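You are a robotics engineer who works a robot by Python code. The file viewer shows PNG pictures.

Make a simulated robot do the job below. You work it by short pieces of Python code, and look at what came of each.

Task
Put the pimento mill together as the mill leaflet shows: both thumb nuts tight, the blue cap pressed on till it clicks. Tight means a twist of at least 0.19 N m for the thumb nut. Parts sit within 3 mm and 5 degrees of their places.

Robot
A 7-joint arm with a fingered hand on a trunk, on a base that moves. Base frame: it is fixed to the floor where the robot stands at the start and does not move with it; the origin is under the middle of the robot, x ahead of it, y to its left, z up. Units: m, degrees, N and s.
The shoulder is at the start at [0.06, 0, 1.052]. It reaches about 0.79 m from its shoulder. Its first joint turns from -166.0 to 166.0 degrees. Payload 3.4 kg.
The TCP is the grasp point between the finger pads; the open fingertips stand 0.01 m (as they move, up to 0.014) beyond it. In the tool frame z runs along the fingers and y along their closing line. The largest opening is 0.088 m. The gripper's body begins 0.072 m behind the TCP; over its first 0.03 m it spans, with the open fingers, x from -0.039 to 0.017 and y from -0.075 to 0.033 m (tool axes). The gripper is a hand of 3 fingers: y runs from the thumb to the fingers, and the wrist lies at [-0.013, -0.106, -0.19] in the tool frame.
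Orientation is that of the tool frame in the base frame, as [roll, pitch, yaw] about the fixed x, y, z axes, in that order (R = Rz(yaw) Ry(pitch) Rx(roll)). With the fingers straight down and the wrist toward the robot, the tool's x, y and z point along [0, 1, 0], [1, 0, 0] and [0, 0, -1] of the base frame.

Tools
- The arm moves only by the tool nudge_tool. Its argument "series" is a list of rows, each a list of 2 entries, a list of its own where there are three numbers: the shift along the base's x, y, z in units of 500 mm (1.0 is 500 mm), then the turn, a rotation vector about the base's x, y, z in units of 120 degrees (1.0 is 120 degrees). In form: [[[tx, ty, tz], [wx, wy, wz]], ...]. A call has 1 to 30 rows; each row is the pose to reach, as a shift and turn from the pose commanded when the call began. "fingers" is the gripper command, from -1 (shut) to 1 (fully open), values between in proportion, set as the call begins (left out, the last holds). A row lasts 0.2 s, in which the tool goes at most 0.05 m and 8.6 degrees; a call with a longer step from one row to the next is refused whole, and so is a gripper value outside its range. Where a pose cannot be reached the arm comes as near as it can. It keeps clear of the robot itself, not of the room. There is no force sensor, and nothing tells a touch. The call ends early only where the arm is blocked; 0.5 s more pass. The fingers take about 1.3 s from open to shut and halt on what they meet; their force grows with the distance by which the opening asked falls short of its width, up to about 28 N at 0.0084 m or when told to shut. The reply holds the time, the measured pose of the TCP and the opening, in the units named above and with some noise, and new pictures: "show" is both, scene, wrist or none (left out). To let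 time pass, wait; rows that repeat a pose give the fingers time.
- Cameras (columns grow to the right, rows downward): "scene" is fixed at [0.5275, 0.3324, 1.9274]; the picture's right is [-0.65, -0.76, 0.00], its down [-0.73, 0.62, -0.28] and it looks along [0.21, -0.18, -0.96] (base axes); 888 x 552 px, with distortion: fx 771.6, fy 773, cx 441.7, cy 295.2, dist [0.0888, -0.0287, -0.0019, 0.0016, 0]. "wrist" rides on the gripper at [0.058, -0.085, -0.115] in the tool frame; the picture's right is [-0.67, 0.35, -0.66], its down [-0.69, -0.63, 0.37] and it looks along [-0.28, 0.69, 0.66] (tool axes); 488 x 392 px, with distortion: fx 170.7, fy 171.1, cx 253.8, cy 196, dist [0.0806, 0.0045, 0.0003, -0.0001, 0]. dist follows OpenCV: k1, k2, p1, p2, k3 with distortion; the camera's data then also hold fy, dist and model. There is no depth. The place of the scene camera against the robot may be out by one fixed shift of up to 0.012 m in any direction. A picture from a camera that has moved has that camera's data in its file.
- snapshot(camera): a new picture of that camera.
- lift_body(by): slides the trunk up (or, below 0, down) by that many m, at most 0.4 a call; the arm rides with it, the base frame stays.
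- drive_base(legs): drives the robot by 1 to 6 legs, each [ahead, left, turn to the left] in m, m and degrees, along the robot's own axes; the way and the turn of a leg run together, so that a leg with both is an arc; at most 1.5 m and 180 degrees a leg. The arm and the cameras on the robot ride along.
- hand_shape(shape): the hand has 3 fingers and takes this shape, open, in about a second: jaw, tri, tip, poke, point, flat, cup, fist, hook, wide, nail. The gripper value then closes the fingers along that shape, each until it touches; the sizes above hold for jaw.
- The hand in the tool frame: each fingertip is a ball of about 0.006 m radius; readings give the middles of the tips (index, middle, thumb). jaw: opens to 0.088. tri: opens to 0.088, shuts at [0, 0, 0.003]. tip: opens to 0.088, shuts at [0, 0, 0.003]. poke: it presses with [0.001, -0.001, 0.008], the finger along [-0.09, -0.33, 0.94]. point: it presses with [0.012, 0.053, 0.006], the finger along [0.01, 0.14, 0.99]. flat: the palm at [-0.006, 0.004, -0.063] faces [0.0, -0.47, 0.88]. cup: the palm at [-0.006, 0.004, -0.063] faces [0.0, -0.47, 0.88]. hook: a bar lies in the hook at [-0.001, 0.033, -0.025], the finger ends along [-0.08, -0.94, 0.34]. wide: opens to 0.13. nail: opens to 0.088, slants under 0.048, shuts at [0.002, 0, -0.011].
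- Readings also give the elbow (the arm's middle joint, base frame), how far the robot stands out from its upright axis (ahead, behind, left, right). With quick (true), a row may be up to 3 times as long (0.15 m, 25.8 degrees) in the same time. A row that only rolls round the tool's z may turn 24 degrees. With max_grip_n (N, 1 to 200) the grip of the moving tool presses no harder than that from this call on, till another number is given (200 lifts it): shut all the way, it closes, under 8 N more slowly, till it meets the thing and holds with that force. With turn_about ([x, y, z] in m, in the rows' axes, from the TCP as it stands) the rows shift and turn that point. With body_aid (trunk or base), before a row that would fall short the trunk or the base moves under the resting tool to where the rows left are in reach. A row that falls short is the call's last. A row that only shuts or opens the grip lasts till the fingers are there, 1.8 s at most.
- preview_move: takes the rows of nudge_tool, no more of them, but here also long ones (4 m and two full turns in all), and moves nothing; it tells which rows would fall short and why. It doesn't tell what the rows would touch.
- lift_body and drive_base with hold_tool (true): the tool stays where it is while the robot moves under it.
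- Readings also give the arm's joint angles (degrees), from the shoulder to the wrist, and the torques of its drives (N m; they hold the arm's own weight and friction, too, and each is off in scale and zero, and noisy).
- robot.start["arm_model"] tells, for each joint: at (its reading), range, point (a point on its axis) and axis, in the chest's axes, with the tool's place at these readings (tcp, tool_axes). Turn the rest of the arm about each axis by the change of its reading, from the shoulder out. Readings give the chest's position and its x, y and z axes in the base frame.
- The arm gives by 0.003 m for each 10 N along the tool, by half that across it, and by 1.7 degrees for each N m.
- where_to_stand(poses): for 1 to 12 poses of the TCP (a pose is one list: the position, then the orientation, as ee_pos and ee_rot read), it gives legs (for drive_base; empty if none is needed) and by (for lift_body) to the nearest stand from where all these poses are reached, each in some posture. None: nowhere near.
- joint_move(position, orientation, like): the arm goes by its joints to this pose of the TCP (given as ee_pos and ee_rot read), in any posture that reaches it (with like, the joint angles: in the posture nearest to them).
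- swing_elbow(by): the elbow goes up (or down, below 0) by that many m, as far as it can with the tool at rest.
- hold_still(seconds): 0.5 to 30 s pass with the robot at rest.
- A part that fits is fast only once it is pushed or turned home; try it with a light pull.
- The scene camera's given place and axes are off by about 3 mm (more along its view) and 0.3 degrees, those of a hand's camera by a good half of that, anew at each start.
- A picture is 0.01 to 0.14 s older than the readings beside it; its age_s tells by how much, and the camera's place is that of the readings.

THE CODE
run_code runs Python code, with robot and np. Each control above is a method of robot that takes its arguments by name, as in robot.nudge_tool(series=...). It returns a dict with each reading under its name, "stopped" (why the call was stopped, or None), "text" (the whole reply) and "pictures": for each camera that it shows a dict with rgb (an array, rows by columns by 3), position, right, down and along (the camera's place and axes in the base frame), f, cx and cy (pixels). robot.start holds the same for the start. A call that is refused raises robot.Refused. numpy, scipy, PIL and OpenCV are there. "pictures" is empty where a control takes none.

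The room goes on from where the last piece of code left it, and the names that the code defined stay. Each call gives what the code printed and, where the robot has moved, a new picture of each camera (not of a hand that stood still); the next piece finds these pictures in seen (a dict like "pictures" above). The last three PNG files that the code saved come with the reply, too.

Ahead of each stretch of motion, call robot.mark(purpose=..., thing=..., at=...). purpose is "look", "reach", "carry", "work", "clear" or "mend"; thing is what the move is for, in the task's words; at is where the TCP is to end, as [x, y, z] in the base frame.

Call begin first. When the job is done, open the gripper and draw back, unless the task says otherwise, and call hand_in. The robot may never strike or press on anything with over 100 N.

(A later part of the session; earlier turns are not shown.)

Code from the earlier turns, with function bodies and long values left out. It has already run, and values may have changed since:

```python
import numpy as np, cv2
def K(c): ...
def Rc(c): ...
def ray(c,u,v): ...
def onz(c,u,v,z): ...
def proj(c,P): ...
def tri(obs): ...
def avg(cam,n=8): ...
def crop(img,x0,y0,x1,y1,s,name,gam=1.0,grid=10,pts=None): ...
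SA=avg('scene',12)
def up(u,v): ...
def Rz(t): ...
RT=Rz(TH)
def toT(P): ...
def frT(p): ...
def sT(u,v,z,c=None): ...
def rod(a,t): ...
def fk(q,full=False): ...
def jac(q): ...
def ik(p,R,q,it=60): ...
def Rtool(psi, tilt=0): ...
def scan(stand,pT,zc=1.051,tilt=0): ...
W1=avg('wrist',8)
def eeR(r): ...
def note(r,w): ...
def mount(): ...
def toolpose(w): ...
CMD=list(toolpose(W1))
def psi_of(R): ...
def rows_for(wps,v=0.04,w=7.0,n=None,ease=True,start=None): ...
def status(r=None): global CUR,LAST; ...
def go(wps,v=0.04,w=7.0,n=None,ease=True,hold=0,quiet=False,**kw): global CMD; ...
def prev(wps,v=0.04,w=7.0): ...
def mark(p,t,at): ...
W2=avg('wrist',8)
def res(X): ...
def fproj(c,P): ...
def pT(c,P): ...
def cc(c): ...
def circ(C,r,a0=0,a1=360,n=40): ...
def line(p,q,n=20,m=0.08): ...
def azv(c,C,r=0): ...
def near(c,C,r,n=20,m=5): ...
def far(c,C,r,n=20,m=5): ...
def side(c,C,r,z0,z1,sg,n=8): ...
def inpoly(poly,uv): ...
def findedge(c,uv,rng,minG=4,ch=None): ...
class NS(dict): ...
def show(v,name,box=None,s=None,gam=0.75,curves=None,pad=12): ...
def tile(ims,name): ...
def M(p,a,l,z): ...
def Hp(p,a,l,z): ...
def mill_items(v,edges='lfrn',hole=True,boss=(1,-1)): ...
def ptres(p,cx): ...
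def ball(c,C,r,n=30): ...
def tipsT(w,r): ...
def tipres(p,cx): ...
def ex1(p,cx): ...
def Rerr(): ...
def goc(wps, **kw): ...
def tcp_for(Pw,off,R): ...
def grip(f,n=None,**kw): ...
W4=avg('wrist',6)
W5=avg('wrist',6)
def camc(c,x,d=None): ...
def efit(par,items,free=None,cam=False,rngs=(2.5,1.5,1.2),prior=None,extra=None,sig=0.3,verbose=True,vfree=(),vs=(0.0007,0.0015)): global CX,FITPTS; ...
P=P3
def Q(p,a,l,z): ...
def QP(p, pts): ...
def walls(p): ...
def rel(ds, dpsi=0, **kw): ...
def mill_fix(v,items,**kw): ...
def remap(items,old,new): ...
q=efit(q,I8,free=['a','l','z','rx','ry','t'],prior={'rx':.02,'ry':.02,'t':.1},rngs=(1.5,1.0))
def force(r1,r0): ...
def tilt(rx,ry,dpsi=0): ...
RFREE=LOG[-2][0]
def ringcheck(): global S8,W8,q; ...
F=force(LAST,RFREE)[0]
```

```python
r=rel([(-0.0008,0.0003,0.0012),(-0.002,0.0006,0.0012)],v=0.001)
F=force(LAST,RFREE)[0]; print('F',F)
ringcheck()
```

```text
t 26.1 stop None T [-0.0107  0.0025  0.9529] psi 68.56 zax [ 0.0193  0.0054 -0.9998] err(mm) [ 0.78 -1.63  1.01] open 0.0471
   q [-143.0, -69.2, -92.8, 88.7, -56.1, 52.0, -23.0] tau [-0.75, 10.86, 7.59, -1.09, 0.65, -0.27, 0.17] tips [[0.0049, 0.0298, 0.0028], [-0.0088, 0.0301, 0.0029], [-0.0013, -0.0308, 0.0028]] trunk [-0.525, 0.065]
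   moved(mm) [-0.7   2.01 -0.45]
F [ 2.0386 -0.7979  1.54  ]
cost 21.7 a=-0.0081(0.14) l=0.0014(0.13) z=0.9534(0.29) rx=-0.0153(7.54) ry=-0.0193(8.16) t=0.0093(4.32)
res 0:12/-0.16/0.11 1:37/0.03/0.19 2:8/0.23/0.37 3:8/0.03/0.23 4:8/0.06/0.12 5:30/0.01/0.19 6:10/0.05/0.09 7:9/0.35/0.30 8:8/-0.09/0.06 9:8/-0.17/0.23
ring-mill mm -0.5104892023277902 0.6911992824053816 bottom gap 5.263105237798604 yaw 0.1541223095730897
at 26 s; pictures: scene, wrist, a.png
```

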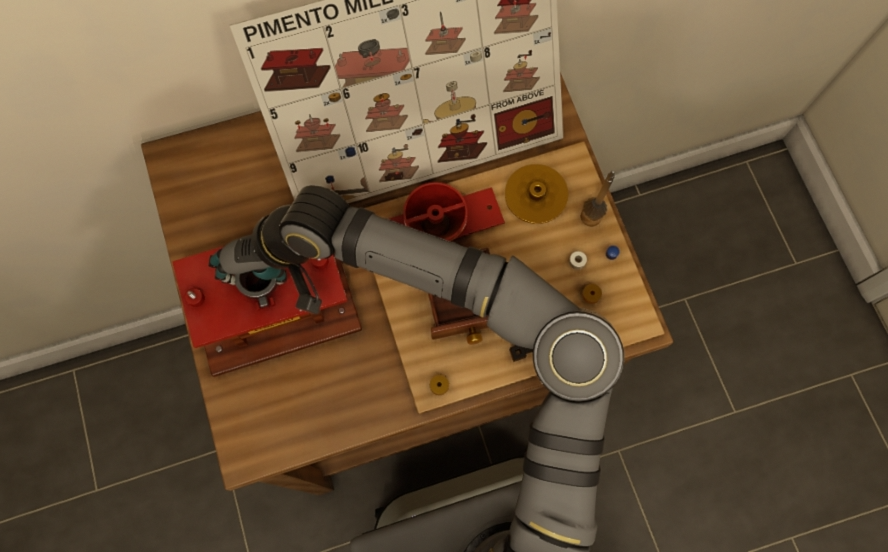

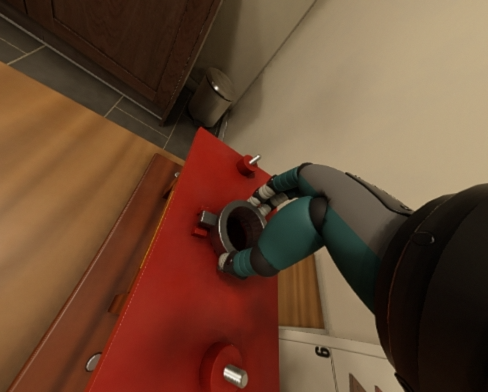

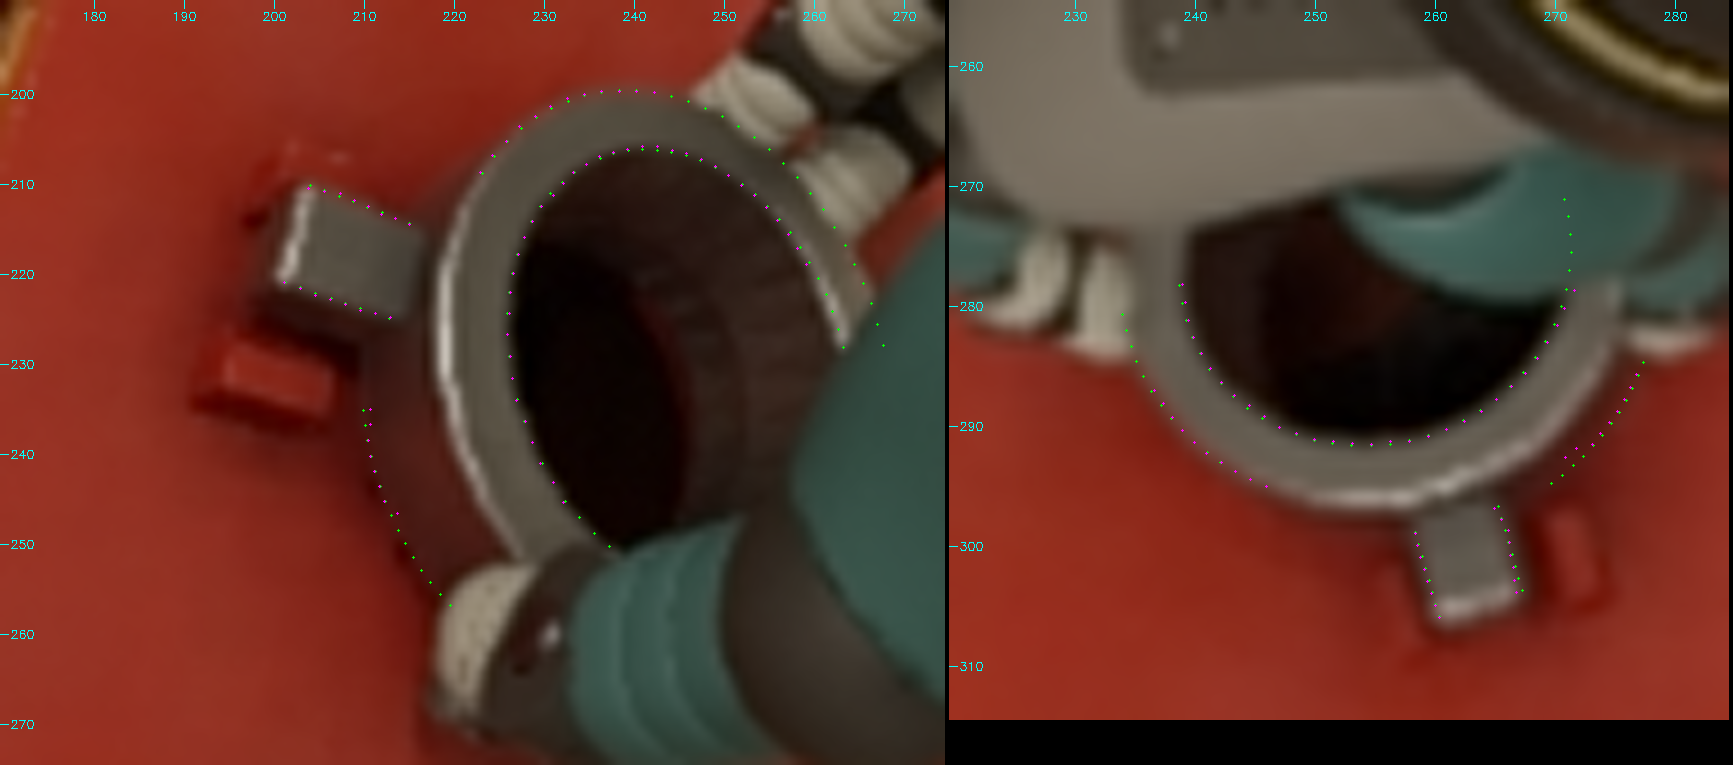

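```python
r=rel([(0.0012,-0.0005,-0.002),(0.002,-0.001,-0.0062)],v=0.002)
F=force(LAST,RFREE)[0]; print('F',F)
ringcheck()
```

```text
t 27.2 stop None T [-0.0103  0.0022  0.9462] psi 68.76 zax [ 0.0181  0.0068 -0.9998] err(mm) [-0.82 -0.94  0.48] open 0.0471
   q [-143.0, -69.8, -93.4, 88.9, -56.4, 51.4, -23.3] tau [0.2, 10.55, 7.11, -1.58, 0.34, -0.09, 0.11] tips [[0.0049, 0.0298, 0.0028], [-0.0088, 0.0301, 0.0029], [0.0005, -0.0309, 0.0028]] trunk [-0.525, 0.065]
   moved(mm) [ 0.4  -0.31 -6.73]
F [1.2437 0.6576 2.206 ]
cost 22.4 a=-0.0076(0.13) l=0.0011(0.13) z=0.9471(0.28) rx=-0.0053(7.19) ry=-0.0042(8.03) t=0.0084(4.31)
res 0:12/-0.22/0.12 1:38/0.05/0.20 2:10/0.26/0.19 3:8/0.03/0.17 4:8/0.10/0.14 5:31/0.06/0.27 6:11/0.01/0.12 7:11/0.08/0.12 8:8/-0.01/0.06 9:8/-0.32/0.08
ring-mill mm 0.030666299707708677 0.4218695691329075 bottom gap -1.0068197398328538 yaw 0.09883653504133812
at 27 s; pictures: scene, wrist, a.png
```

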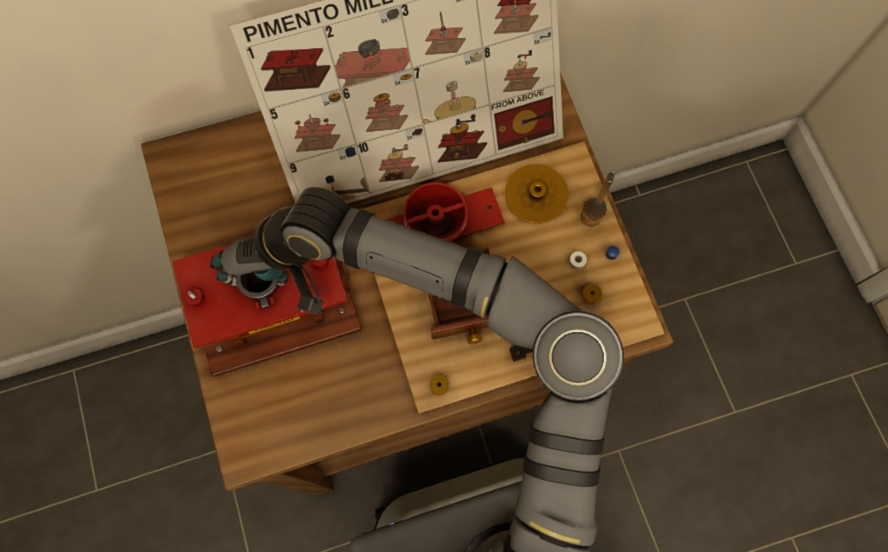

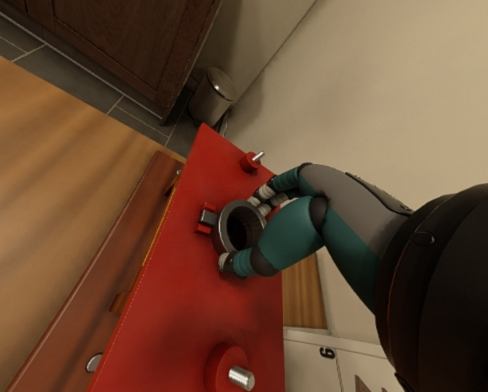

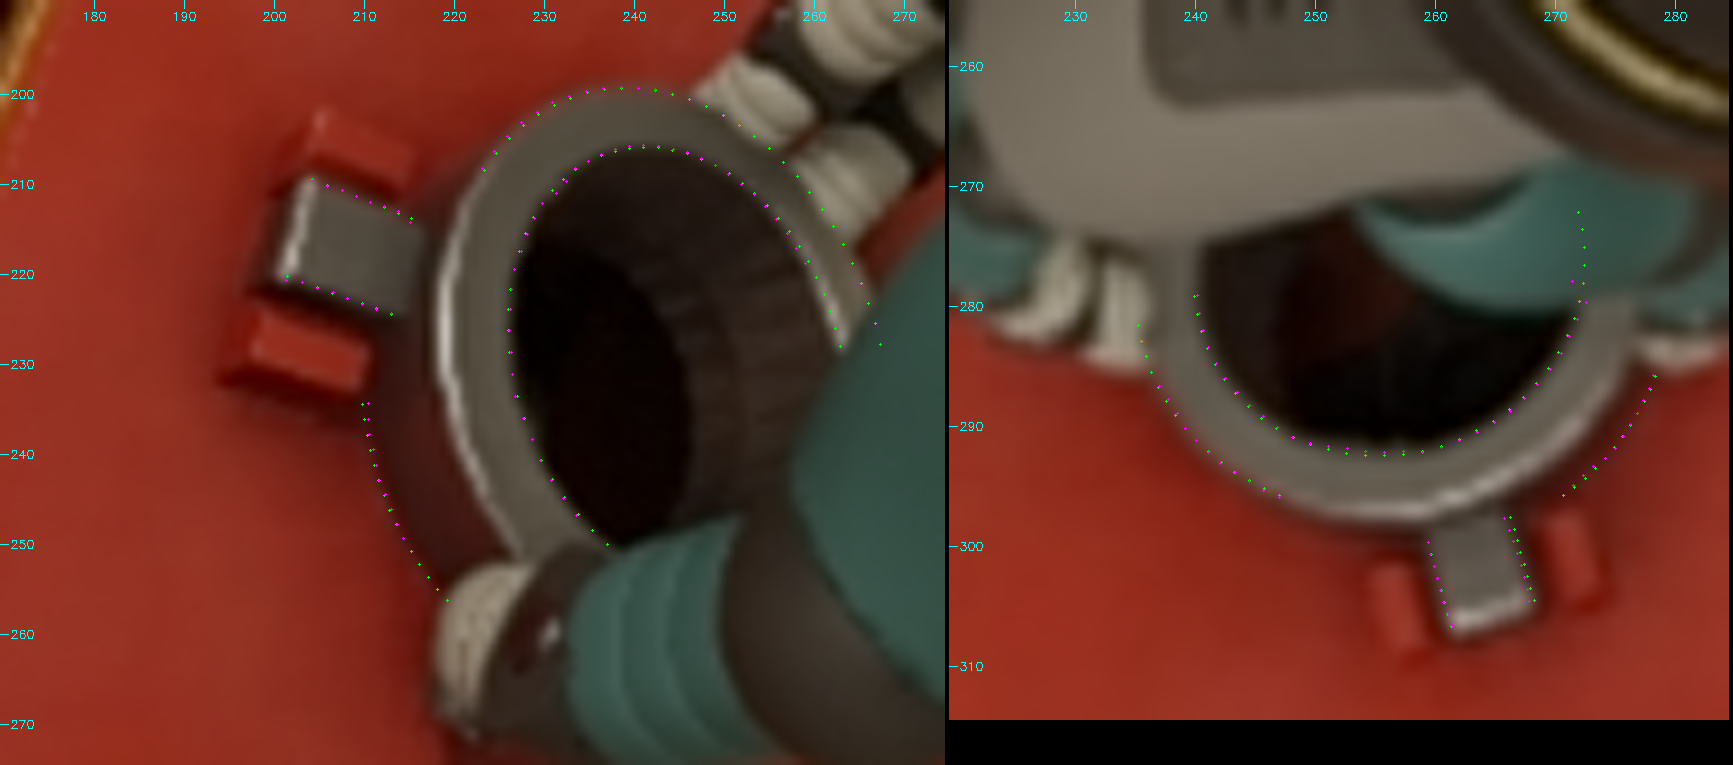

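```python
W5['d']=W4['d'].copy()
RINGZ=q.z
def triT(obs):
    Pp,e=tri([(cc(v),u,w) for v,u,w in obs]); return toT(Pp),e
print('tip',triT([(W5,454.6,156.2),(SA,612.9,171.0)]))
def axz(v,u,w,C):
    c=cc(v); d=ray(c,u,w)@RT; o=toT(c['position']); t=((np.array(C[:2])-o[:2])@d[:2])/(d[:2]@d[:2]); X=o+t*d; return X[2],np.cross(d[:2]/np.linalg.norm(d[:2]),X[:2]-C[:2])
tip=triT([(W5,454.6,156.2),(SA,612.9,171.0)])[0]
for nm,(v,u,w) in {'sq top':(W5,434.3,162.3),'sq bot':(W5,414.3,169),'cone top':(W2,335.5,284),'cone wide':(W2,326,284),'cone bot':(W2,323,284),'holder bottom':(W2,317,283.7),'cone top1':(W1,342.5,316.3),'cone wide1':(W1,336.5,315.7),'holder bot1':(W1,329,314.7)}.items(): print(nm,axz(v,u,w,tip))
print('socket',axz(SA,263,286.3,np.array([P.ma,P.ml])))
tile([crop(W2,308,268,352,300,16,None,0.7),crop(W1,322,303,366,330,16,None,0.7)],'a.png')
tile([crop(SA,240,260,280,300,18,None,0.35),crop(W2,160,118,200,152,18,None,0.35)],'b.png')
crop(SA,425,5,470,60,16,'c.png',1)
```

```text
tip (array([-0.0304, -0.4845,  1.0031]), [array([-0.1, -0.2]), array([0.12, 0.09])])
sq top (np.float64(0.9918271175500059), array(0.0006))
sq bot (np.float64(0.9788448611623277), array(0.0008))
cone top (np.float64(0.9005440004054126), array(-0.))
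cone wide (np.float64(0.8749892581294397), array(0.0001))
cone bot (np.float64(0.8664621131027322), array(0.0002))
holder bottom (np.float64(0.8488850660684999), array(0.0011))
cone top1 (np.float64(0.8990314762966238), array(-0.0001))
cone wide1 (np.float64(0.8775162639845192), array(-0.0006))
holder bot1 (np.float64(0.8492126473972414), array(-0.0005))
socket (np.float64(0.9053427880522325), array(0.0008))
at 27 s; pictures: a.png, b.png, c.png
```

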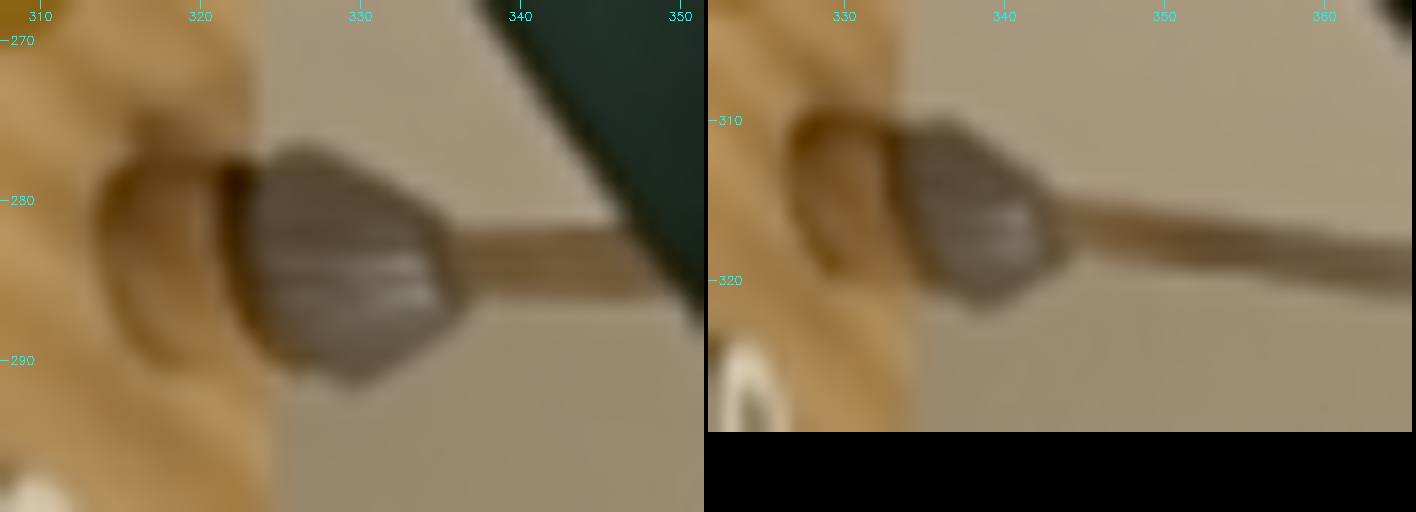

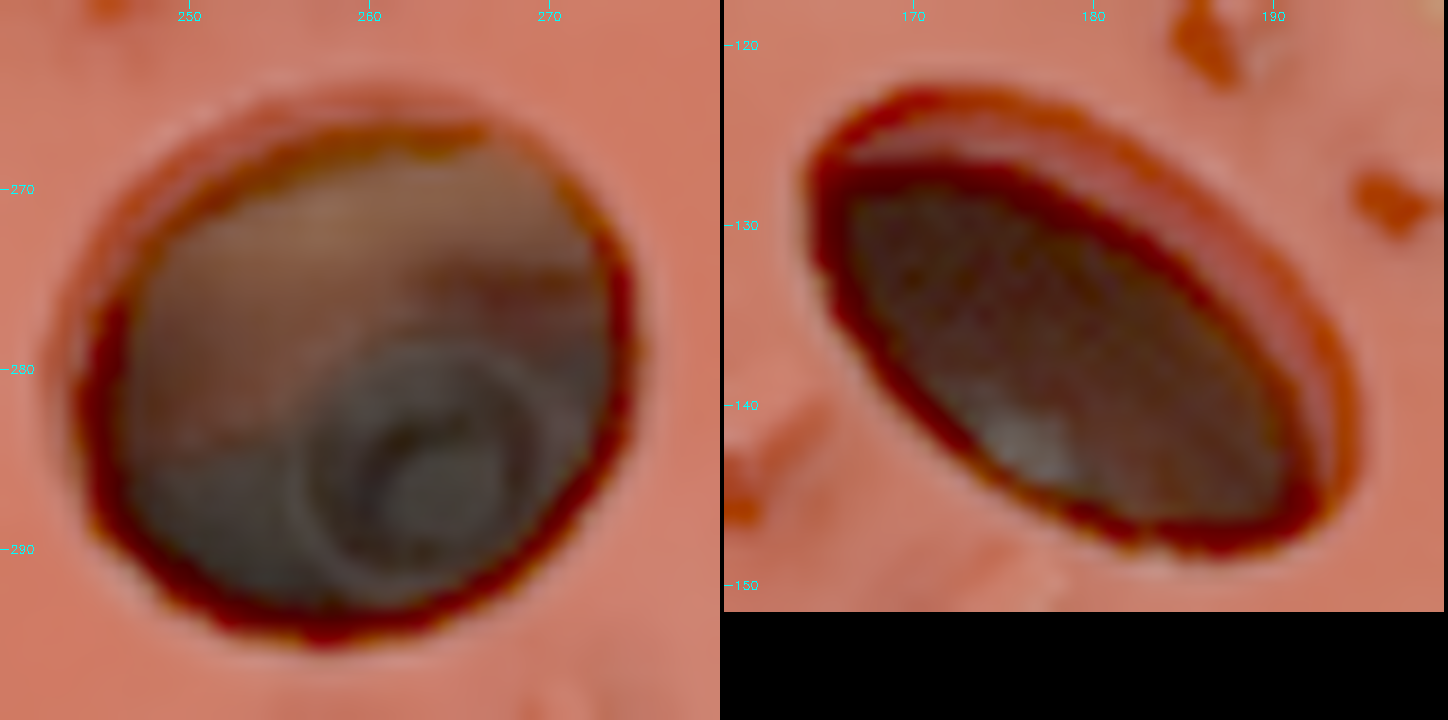

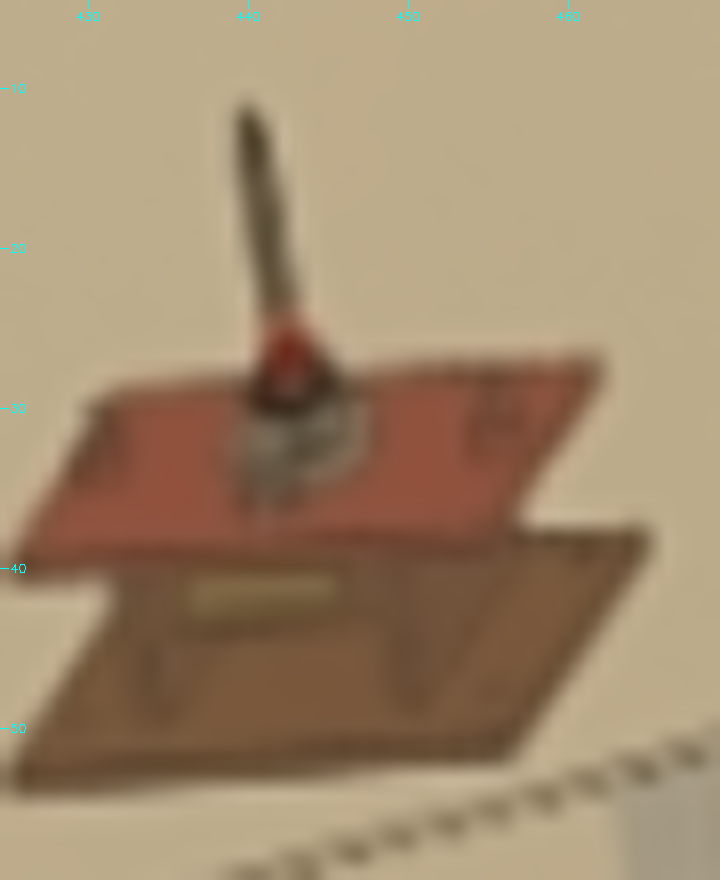

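```python
c=toT(CMD[0])
mark('clear','grinding ring',c+[0,0,0.04])
r=go([(c+[0.0003,0,0.0005],CMD[1])],n=1,hold=1,fingers=0.5)
mark('reach','shaft with grinding cone',(-0.03,-0.484,0.965))
path=[(c+[0,0,0.035],68),((-0.03,-0.08,1.03),55),((-0.05,-0.32,1.06),5),((-0.031,-0.470,1.045),-18),((-0.0305,-0.484,1.025),-20)]
prev(path+[((-0.0305,-0.484,0.965),-20)])
r=go(path)
W9=avg('wrist',8); S9=avg('scene',8)
crop(W9,150,190,290,300,8,'a.png',0.8)
crop(S9,220,240,300,320,12,'b.png',0.5)
```

```text
t 28.6 stop None T [-0.0106  0.0018  0.9462] psi 68.69 zax [ 0.0182  0.0065 -0.9998] err(mm) [-1.36 -1.31 -0.02] open 0.0672
   q [-142.9, -69.7, -93.4, 89.0, -56.4, 51.4, -23.3] tau [-0.3, 10.58, 7.19, -2.01, 0.19, -0.38, 0.07] tips [[0.0046, 0.039, 0.0036], [-0.0101, 0.0377, 0.003], [-0.0015, -0.04, 0.003]] trunk [-0.525, 0.065]
19 every row is in reach
fingertips at the last pose, as now bent (base frame): [[0.741, -0.14, 0.963], [0.731, -0.151, 0.963], [0.679, -0.091, 0.963]]
t 33.7 stop None T [-0.0296 -0.4858  1.0251] psi -20.20 zax [ 0.0032  0.0045 -1.    ] err(mm) [ 0.85 -1.81  0.14] open 0.0675
   q [-90.9, -50.7, -96.5, 87.7, -61.7, 50.8, 19.4] tau [-0.69, 8.84, 5.52, -3.89, -0.1, -0.37, 0.08] tips [[0.0046, 0.039, 0.0036], [-0.0101, 0.0377, 0.003], [-0.0015, -0.04, 0.003]] trunk [-0.525, 0.065]
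at 34 s; pictures: scene, wrist, a.png, b.png
```

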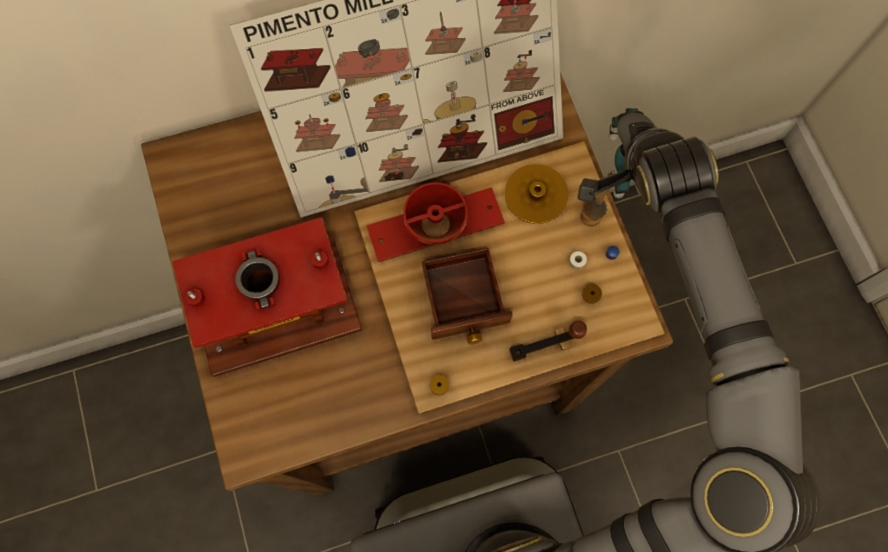

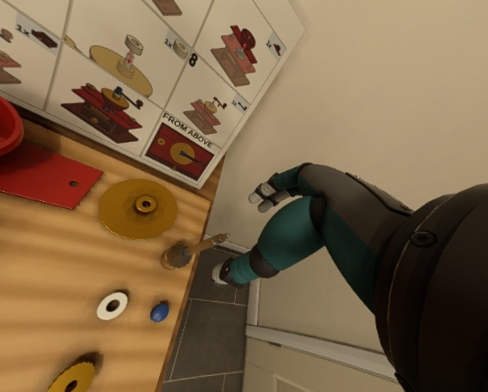

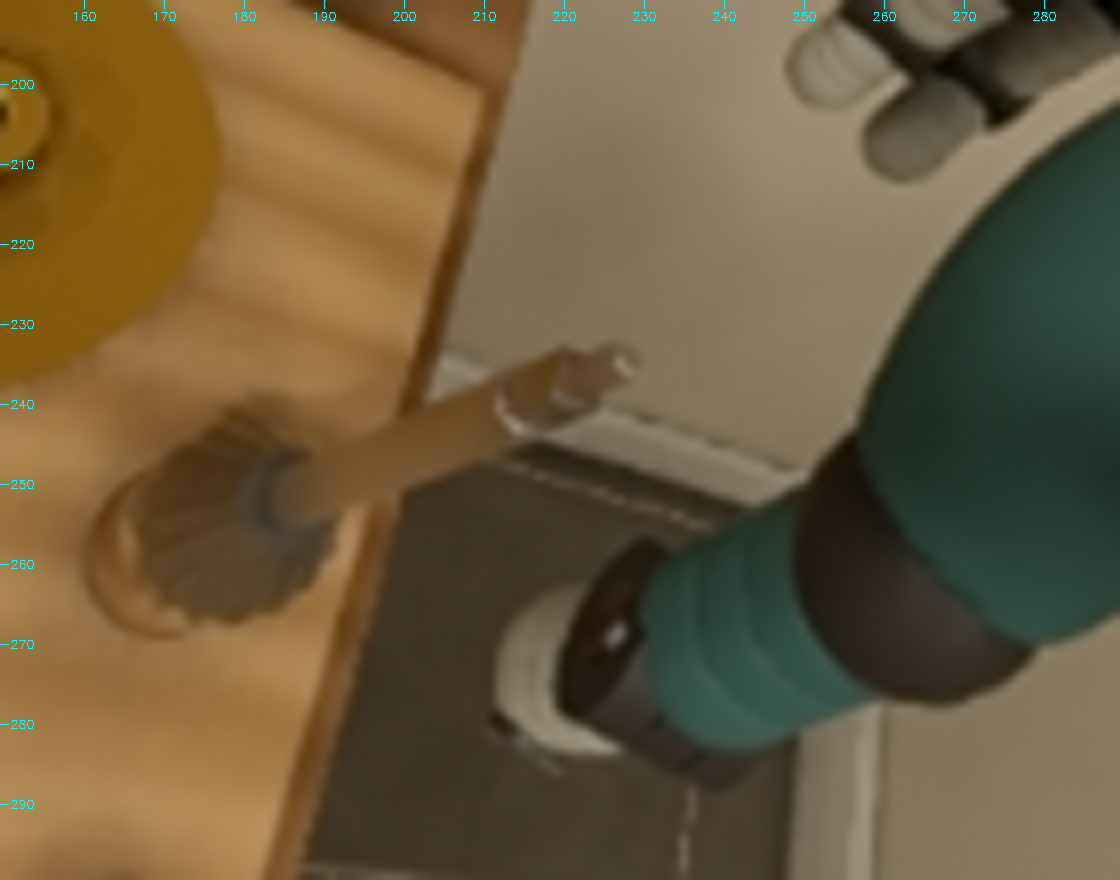

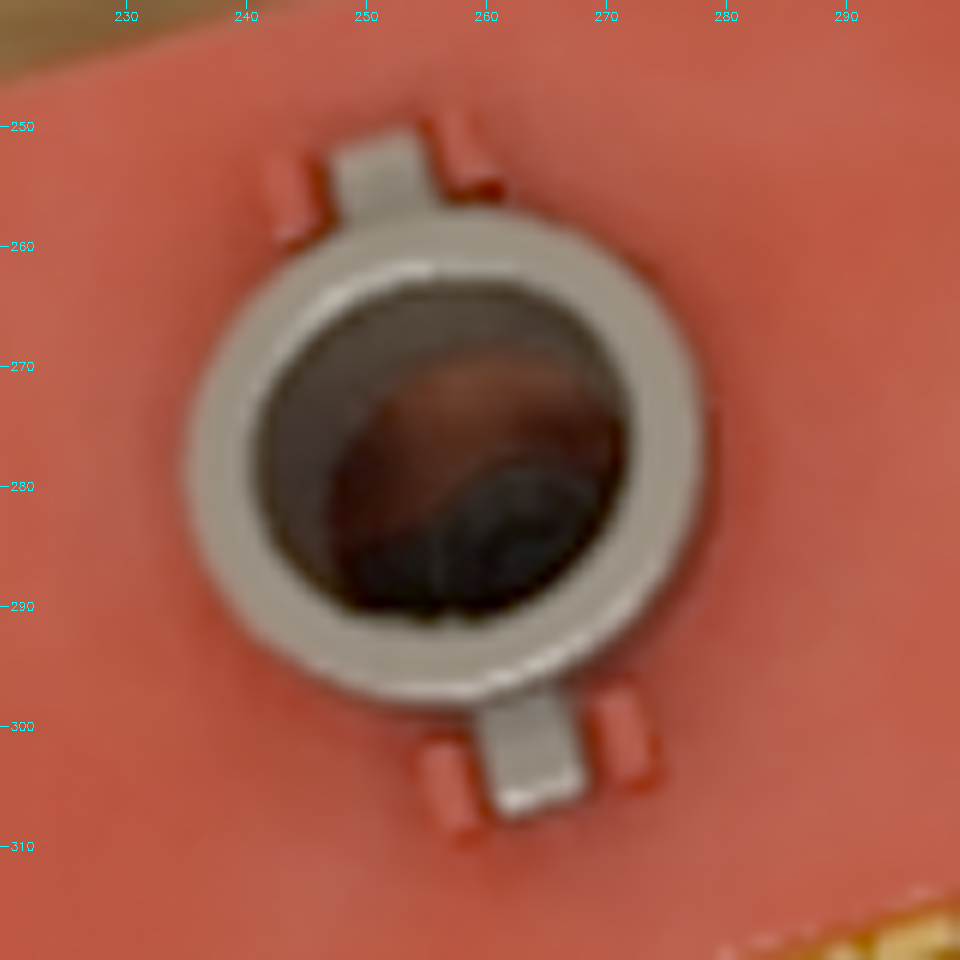

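```python
def rodside(c,p,r,z0,z1,sg,n=12):
    A=QP(p,[0,0,z0]);B=QP(p,[0,0,z1]); C=toT(c['position']); u=(B-A)/np.linalg.norm(B-A)
    d=C-A; d-=u*(d@u); D=np.linalg.norm(d); d/=D; w=np.cross(u,d); k=r/D
    o=r*(k*d+sg*np.sqrt(1-k*k)*w); return line(A+o,B+o,n,0)
IT9=[(W9,lambda p,c:far(c,(p.la,p.ll,p.lz),p.lr,40,10)),(W9,lambda p,c:line(Hp(p,p.pw,-p.ph,p.pz),Hp(p,-p.pw,-p.ph,p.pz),15)),(W9,lambda p,c:line(Hp(p,p.pw,-p.ph,p.pz),Hp(p,p.pw,-0.05,p.pz),15)),
     (W9,lambda p,c:far(c,(p.n2a,p.n2l,p.nz),p.nr,20,10))]
P.update(sa=-0.0915,sl2=-0.4405,sz=0.862,sr2=0.0122,sh=0.0047,ca=-0.0975,cl=-0.490,cz=0.866,cr=0.009)
for v in (SA,W9,W2):
    IT9+=[(v,lambda p,c:far(c,(p.sa,p.sl2,p.sz),p.sr2,24,10),{'ch':(0,0,1)}),(v,lambda p,c:circ((p.sa,p.sl2,p.sz),p.sh,0,360,20),{'ch':(0,0,1),'rng':1.5})]
P=efit(P,IT9,free=['sa','sl2','sz','sr2','sh'],vfree=[W9],rngs=(3,2,1.0))
sh=NS(a=-0.0305,l=-0.4845,z=0.95,rx=0,ry=0,r=0.004,rc=0.0172,zc=-0.074)
IS=[(v,lambda p,c,sg=sg,z0=z0,z1=z1:rodside(c,p,p.r,z0,z1,sg)) for v,z0,z1 in((W9,-0.035,0.022),(W5,0.0,0.025),(W2,-0.045,-0.02),(SA,-0.035,0.02),(W1,-0.04,0.02)) for sg in(1,-1)]
IS+=[(v,lambda p,c:QP(p,near(c,(p.a,p.l,0),p.rc,24,0)-[p.a,p.l,-p.zc])) for v in(W9,SA)]
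sh=efit(sh,IS,prior={'rx':.03,'ry':.03},rngs=(2,1.5,1.0))
tile([show(W9,None,(150,220,240,280),9),show(SA,None,(570,160,625,230),9)],'a.png')
show(W9,'b.png',(85,280,180,330),10)
crop(W9,205,225,240,250,30,'c.png',0.8)
```

```text
cost 35.5 sa=-0.0910(0.13) sl2=-0.4400(0.12) sz=0.8605(0.31) sr2=0.0120(0.08) sh=0.0053(0.06)
res 0:40/-0.01/0.13 1:14/0.17/0.59 2:15/0.02/0.17 3:6/0.11/0.44 4:24/-0.01/0.11 5:20/0.11/0.08 6:24/0.01/0.10 7:20/-0.06/0.07 8:24/0.00/0.07 9:20/0.23/0.15
  view d (T, mm, mrad) [0.24 0.87 1.18] [ 1.56 -0.37  1.86]
cost 29.8 a=-0.0309(0.36) l=-0.4840(0.48) z=0.9506(14.13) rx=-0.0114(9.29) ry=-0.0099(7.36) r=0.0050(0.07) rc=0.0169(0.21) zc=-0.0730(14.15)
res 0:10/-0.10/0.28 1:9/-0.07/0.07 3:4/0.48/0.06 4:12/0.03/0.06 5:11/0.04/0.04 6:10/-0.08/0.36 7:10/-0.05/0.34 8:12/0.03/0.15 9:12/-0.25/0.10 10:22/0.00/0.34 11:20/-0.07/0.36
at 34 s; pictures: a.png, b.png, c.png
```

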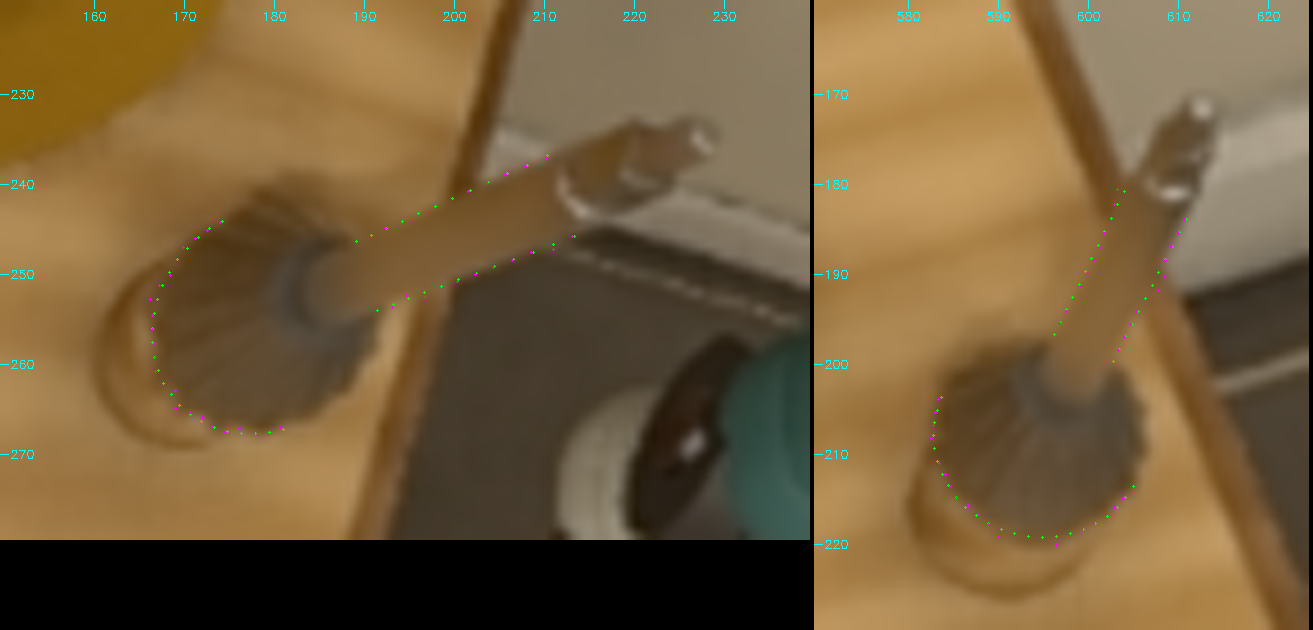

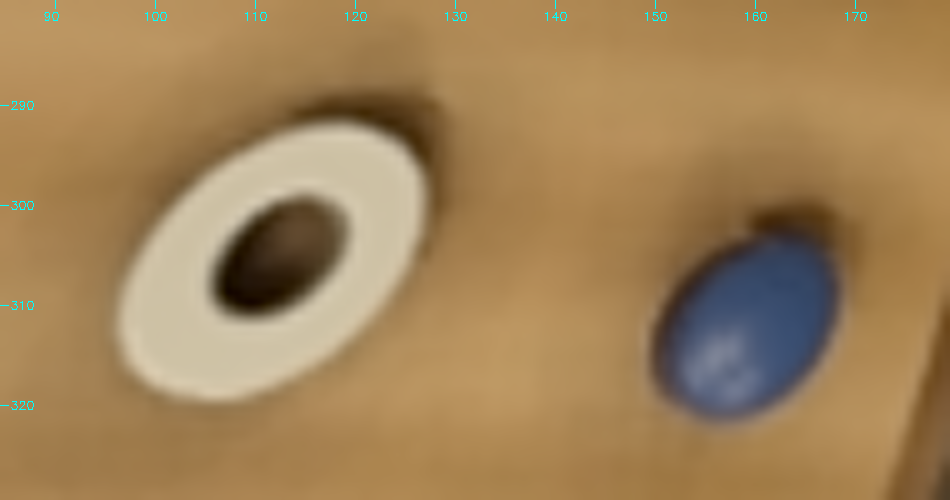

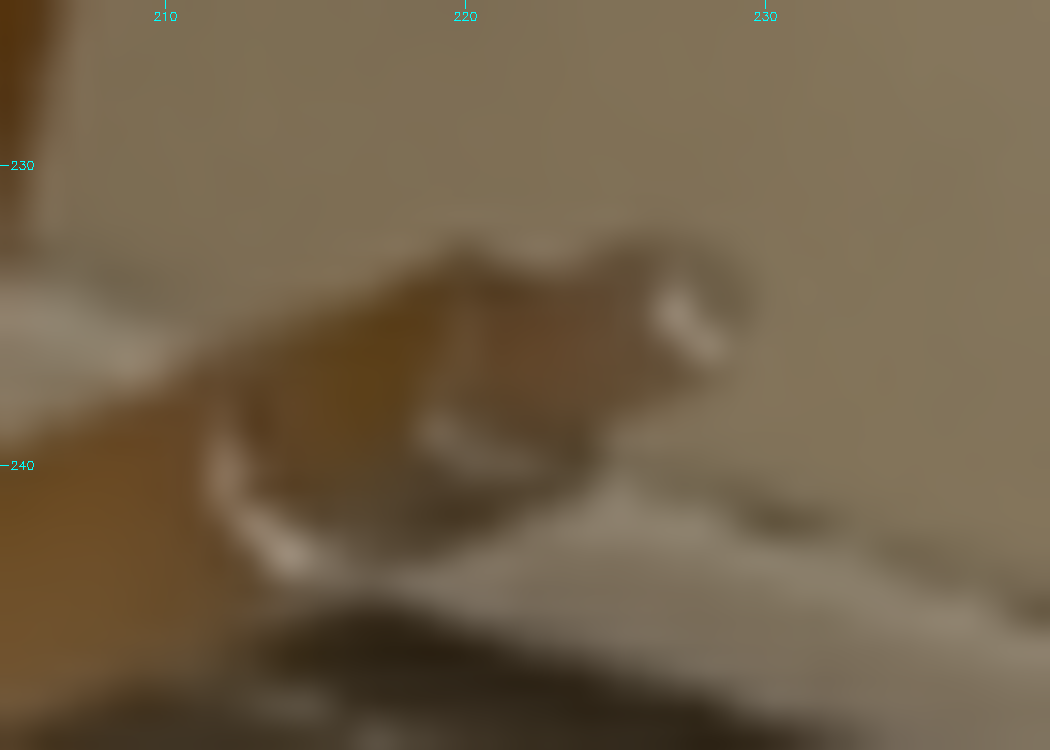

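```python
cs_=[sT(u,v,0.9915,cc(W9)) for u,v in [(220,232.7),(218.5,238.7),(224.8,240.3)]]; print(np.array(cs_)); 
for e in (cs_[0]-cs_[1],cs_[2]-cs_[1]): print(np.linalg.norm(e),np.degrees(np.arctan2(e[1],e[0])))
def true_tcp(w): return toT(toolpose(w)[0]+w.get('d',np.zeros(6))[:3])
def bias(w): return true_tcp(w)-toT(CMD[0])
b=bias(W9); print('bias',b*1e3)
g=tcp_for(QP(sh,[0,0,0.022]),(-0.002,0.001,0),-20); print(g)
r=go([(g-b+[0,0,0.03],-20),(g-b,-20)],v=0.015,fingers=-0.25)
W10=avg('wrist',8)
W10['d']=W9['d'].copy()
efit(P,remap(IT9,W9,W10),free=[],vfree=[W10],rngs=(3,2,1.0))
print('shaft in tool',(CMD[1].T@RT@(QP(sh,[0,0,0.022])-true_tcp(W10)))*1e3)
show(W10,'a.png',(170,180,300,280),8,curves=[rodside(cc(W10),sh,sh.r,-0.04,0.028,s) for s in(1,-1)]+[ball(cc(W10),t+W10['d'][:3]@RT,0.006) for t in tipsT(W10,LAST)])
```

```text
[[-0.0271 -0.4812  0.9915]
 [-0.0334 -0.481   0.9915]
 [-0.0328 -0.4883  0.9915]]
0.006282575305024026 -1.594304203427662
0.007325054671867949 -85.57686052025879
bias [ 1.0954 -0.9348  1.3218]
[-0.0314 -0.4815  0.9726]
t 35.2 stop None T [-0.0314 -0.4823  0.9735] psi -20.16 zax [ 0.0037  0.0044 -1.    ] err(mm) [ 1.08 -1.76  2.17] open 0.0338
   q [-90.8, -52.0, -102.0, 94.1, -66.4, 43.0, 24.2] tau [-0.04, 9.54, 5.95, -3.59, -0.04, -0.39, 0.07] tips [[0.0047, 0.0223, 0.0024], [-0.0106, 0.0225, 0.0034], [0.0001, -0.0221, 0.0019]] trunk [-0.525, 0.065]
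cost 32.1 
res 0:39/0.01/0.12 1:15/0.06/0.70 2:15/0.03/0.14 3:3/0.35/0.17 4:24/-0.02/0.09 5:20/-0.11/0.12
  view d (T, mm, mrad) [-0.28  0.51 -0.21] [ 0.72 -0.08  0.72]
shaft in tool [-1.6018  1.1732  0.6419]
at 35 s; pictures: scene, wrist, a.png
```

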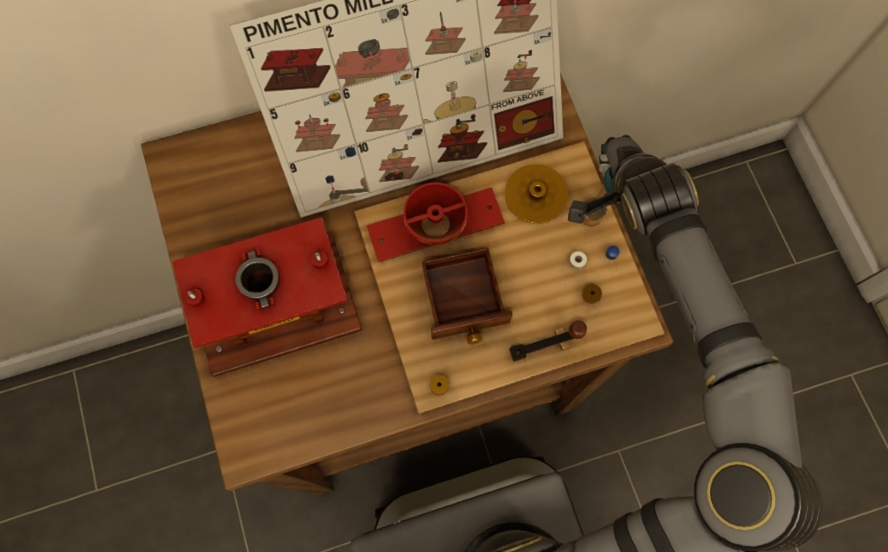

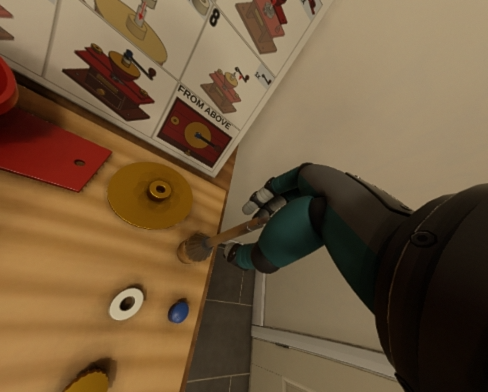

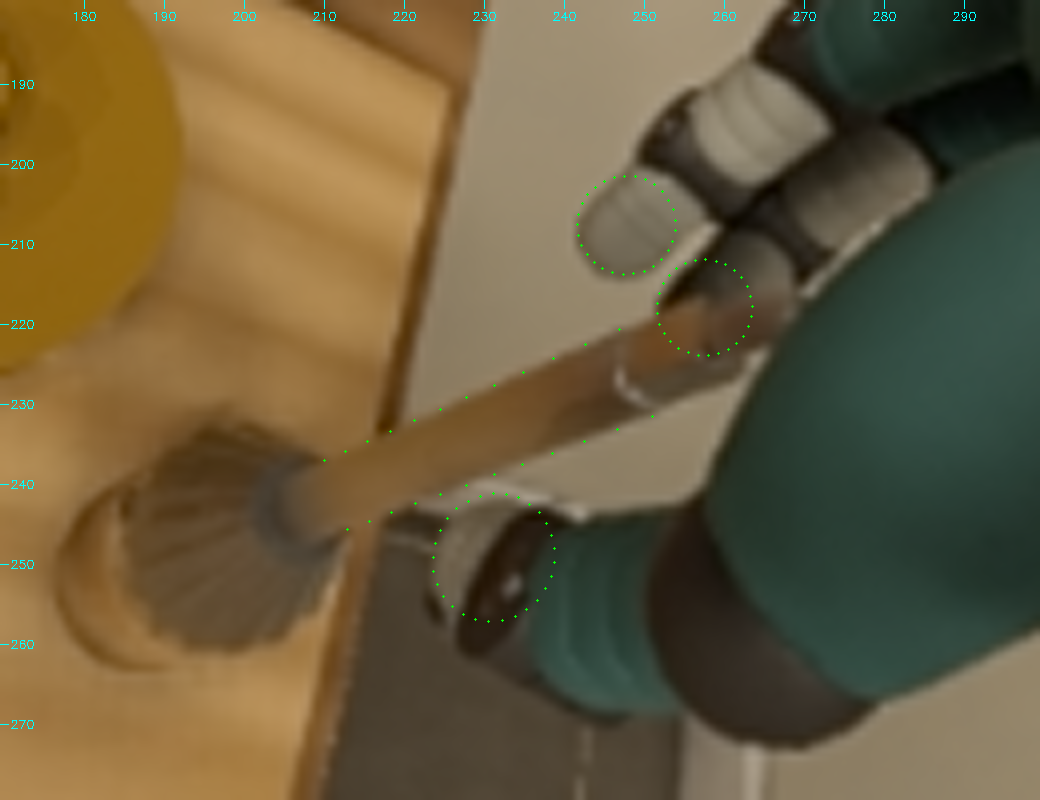

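```python
R10=LAST
r=grip(-1,14)
W11=avg('wrist',8); W11['d']=W10['d'].copy()
efit(P,remap(IT9,W9,W11),free=[],vfree=[W11],rngs=(3,2,1.0))
show(W11,'a.png',(170,180,300,280),8,curves=[rodside(cc(W11),sh,sh.r,-0.04,0.028,s) for s in(1,-1)]+[QP(sh,circ((0,0,sh.zc),sh.rc))]+[ball(cc(W11),t+W11['d'][:3]@RT,0.006) for t in tipsT(W11,LAST)])
print(force(LAST,R10)[0])
```

```text
t 37.6 stop None T [-0.0314 -0.4823  0.9735] psi -20.16 zax [ 0.0039  0.0041 -1.    ] err(mm) [ 1.07 -1.7   2.21] open 0.0027
   q [-90.8, -52.0, -101.9, 94.1, -66.4, 42.9, 24.2] tau [-0.3, 9.96, 6.19, -3.83, 0.01, -0.3, 0.07] tips [[0.0044, 0.0042, 0.0029], [-0.0086, 0.0055, 0.0042], [-0.0002, -0.0085, 0.0021]] trunk [-0.525, 0.065]
cost 35.7 
res 0:40/-0.00/0.15 1:15/0.13/0.72 2:15/0.03/0.13 3:3/0.40/0.17 4:24/-0.03/0.08 5:20/-0.11/0.13
  view d (T, mm, mrad) [-0.22  0.53 -0.18] [0.72 0.23 1.19]
[ 0.2552 -0.2985 -1.0421]
at 38 s; pictures: scene, wrist, a.png
```

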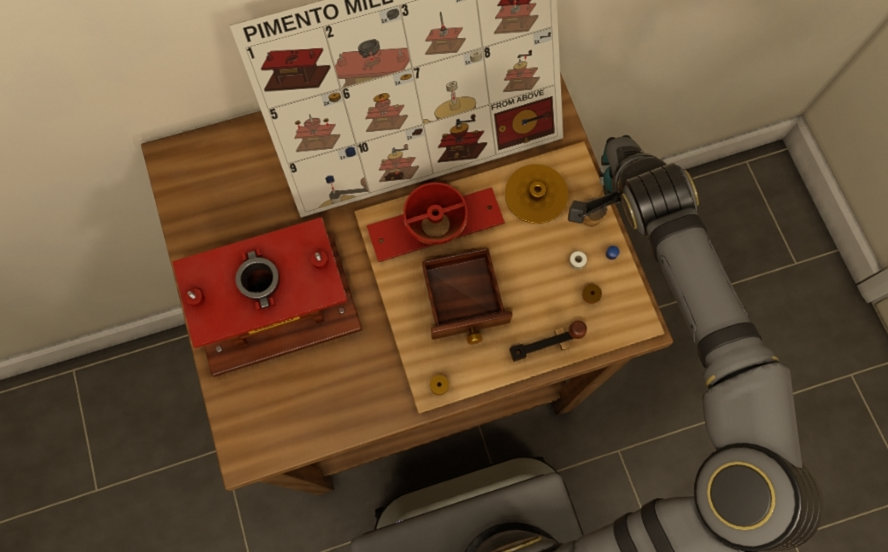

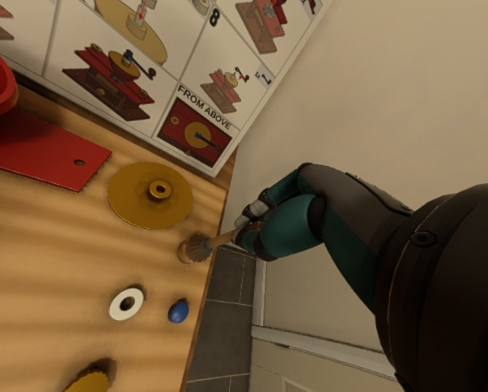

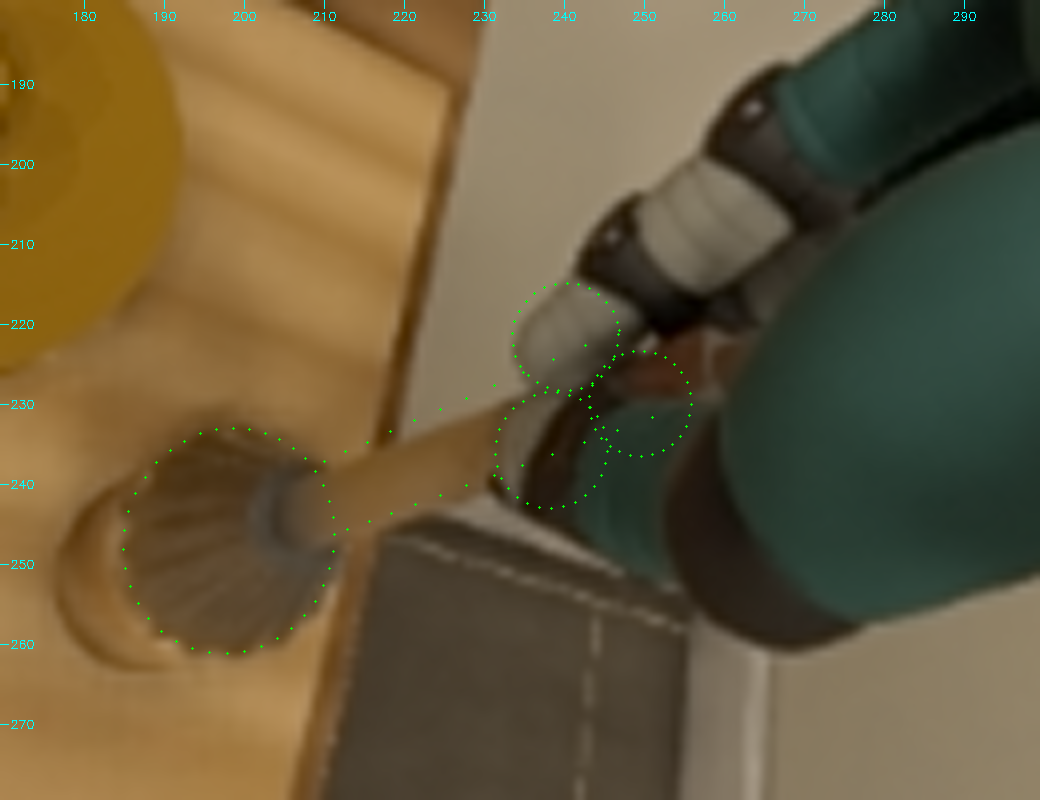

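```python
c=toT(CMD[0])
mark('carry','shaft with grinding cone',(-0.010,0.001,1.025))
path=[(c+[0,0,0.02],-20),(c+[0,0,0.045],-20),((-0.05,-0.40,1.075),-5),((-0.04,-0.12,1.11),50),((-0.012,-0.015,1.10),68),((-0.0105,0.002,1.08),70)]
prev(path+[((-0.0105,0.002,1.02),70)])
rows=rows_for([(frT(p),Rtool(R)) for p,R in path],v=0.033); print(len(rows))
```

```text
19 every row is in reach
fingertips at the last pose, as now bent (base frame): [[0.912, 0.33, 1.018], [0.924, 0.323, 1.017], [0.908, 0.318, 1.019]]
20
at 38 s; pictures: scene, wrist
```

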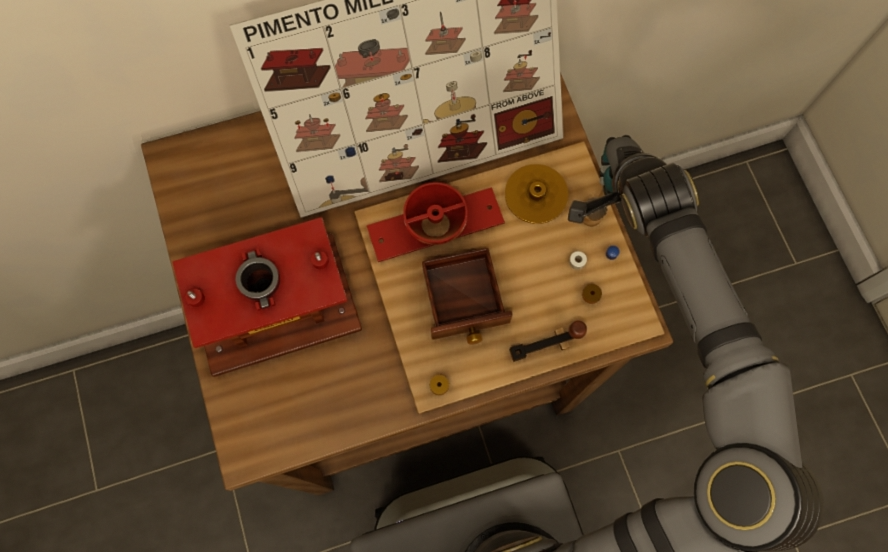

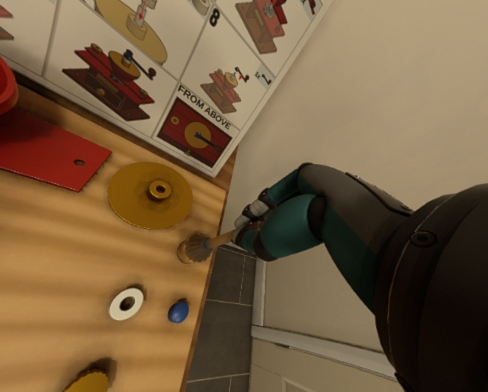

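```python
path=[(c+[0,0,0.025],-20),(c+[0,0,0.05],-20),((-0.05,-0.40,1.075),-5),((-0.04,-0.12,1.11),50),((-0.012,-0.015,1.10),68),((-0.0105,0.002,1.08),70)]
r=go(path,v=np.array([0.01,0.015,0.035,0.04,0.03,0.015]))
W12=avg('wrist',8); S12=avg('scene',8); RFREE=LAST
crop(W12,130,190,270,300,8,'a.png',0.7)
crop(S12,190,200,310,320,9,'b.png',0.7)
```

```text
t 43.3 stop None T [-0.01    0.0016  1.0813] psi 69.78 zax [-0.001  -0.0006 -1.    ] err(mm) [ 0.46 -0.43  1.31] open 0.0001
   q [-148.8, -60.0, -85.4, 71.3, -46.4, 69.7, -26.5] tau [0.4, 11.34, 6.52, -2.45, 0.31, -0.28, 0.06] tips [[0.0022, -0.002, 0.0021], [-0.0099, 0.0017, 0.002], [-0.0029, 0.0016, -0.0001]] trunk [-0.525, 0.065]
at 43 s; pictures: scene, wrist, a.png, b.png
```

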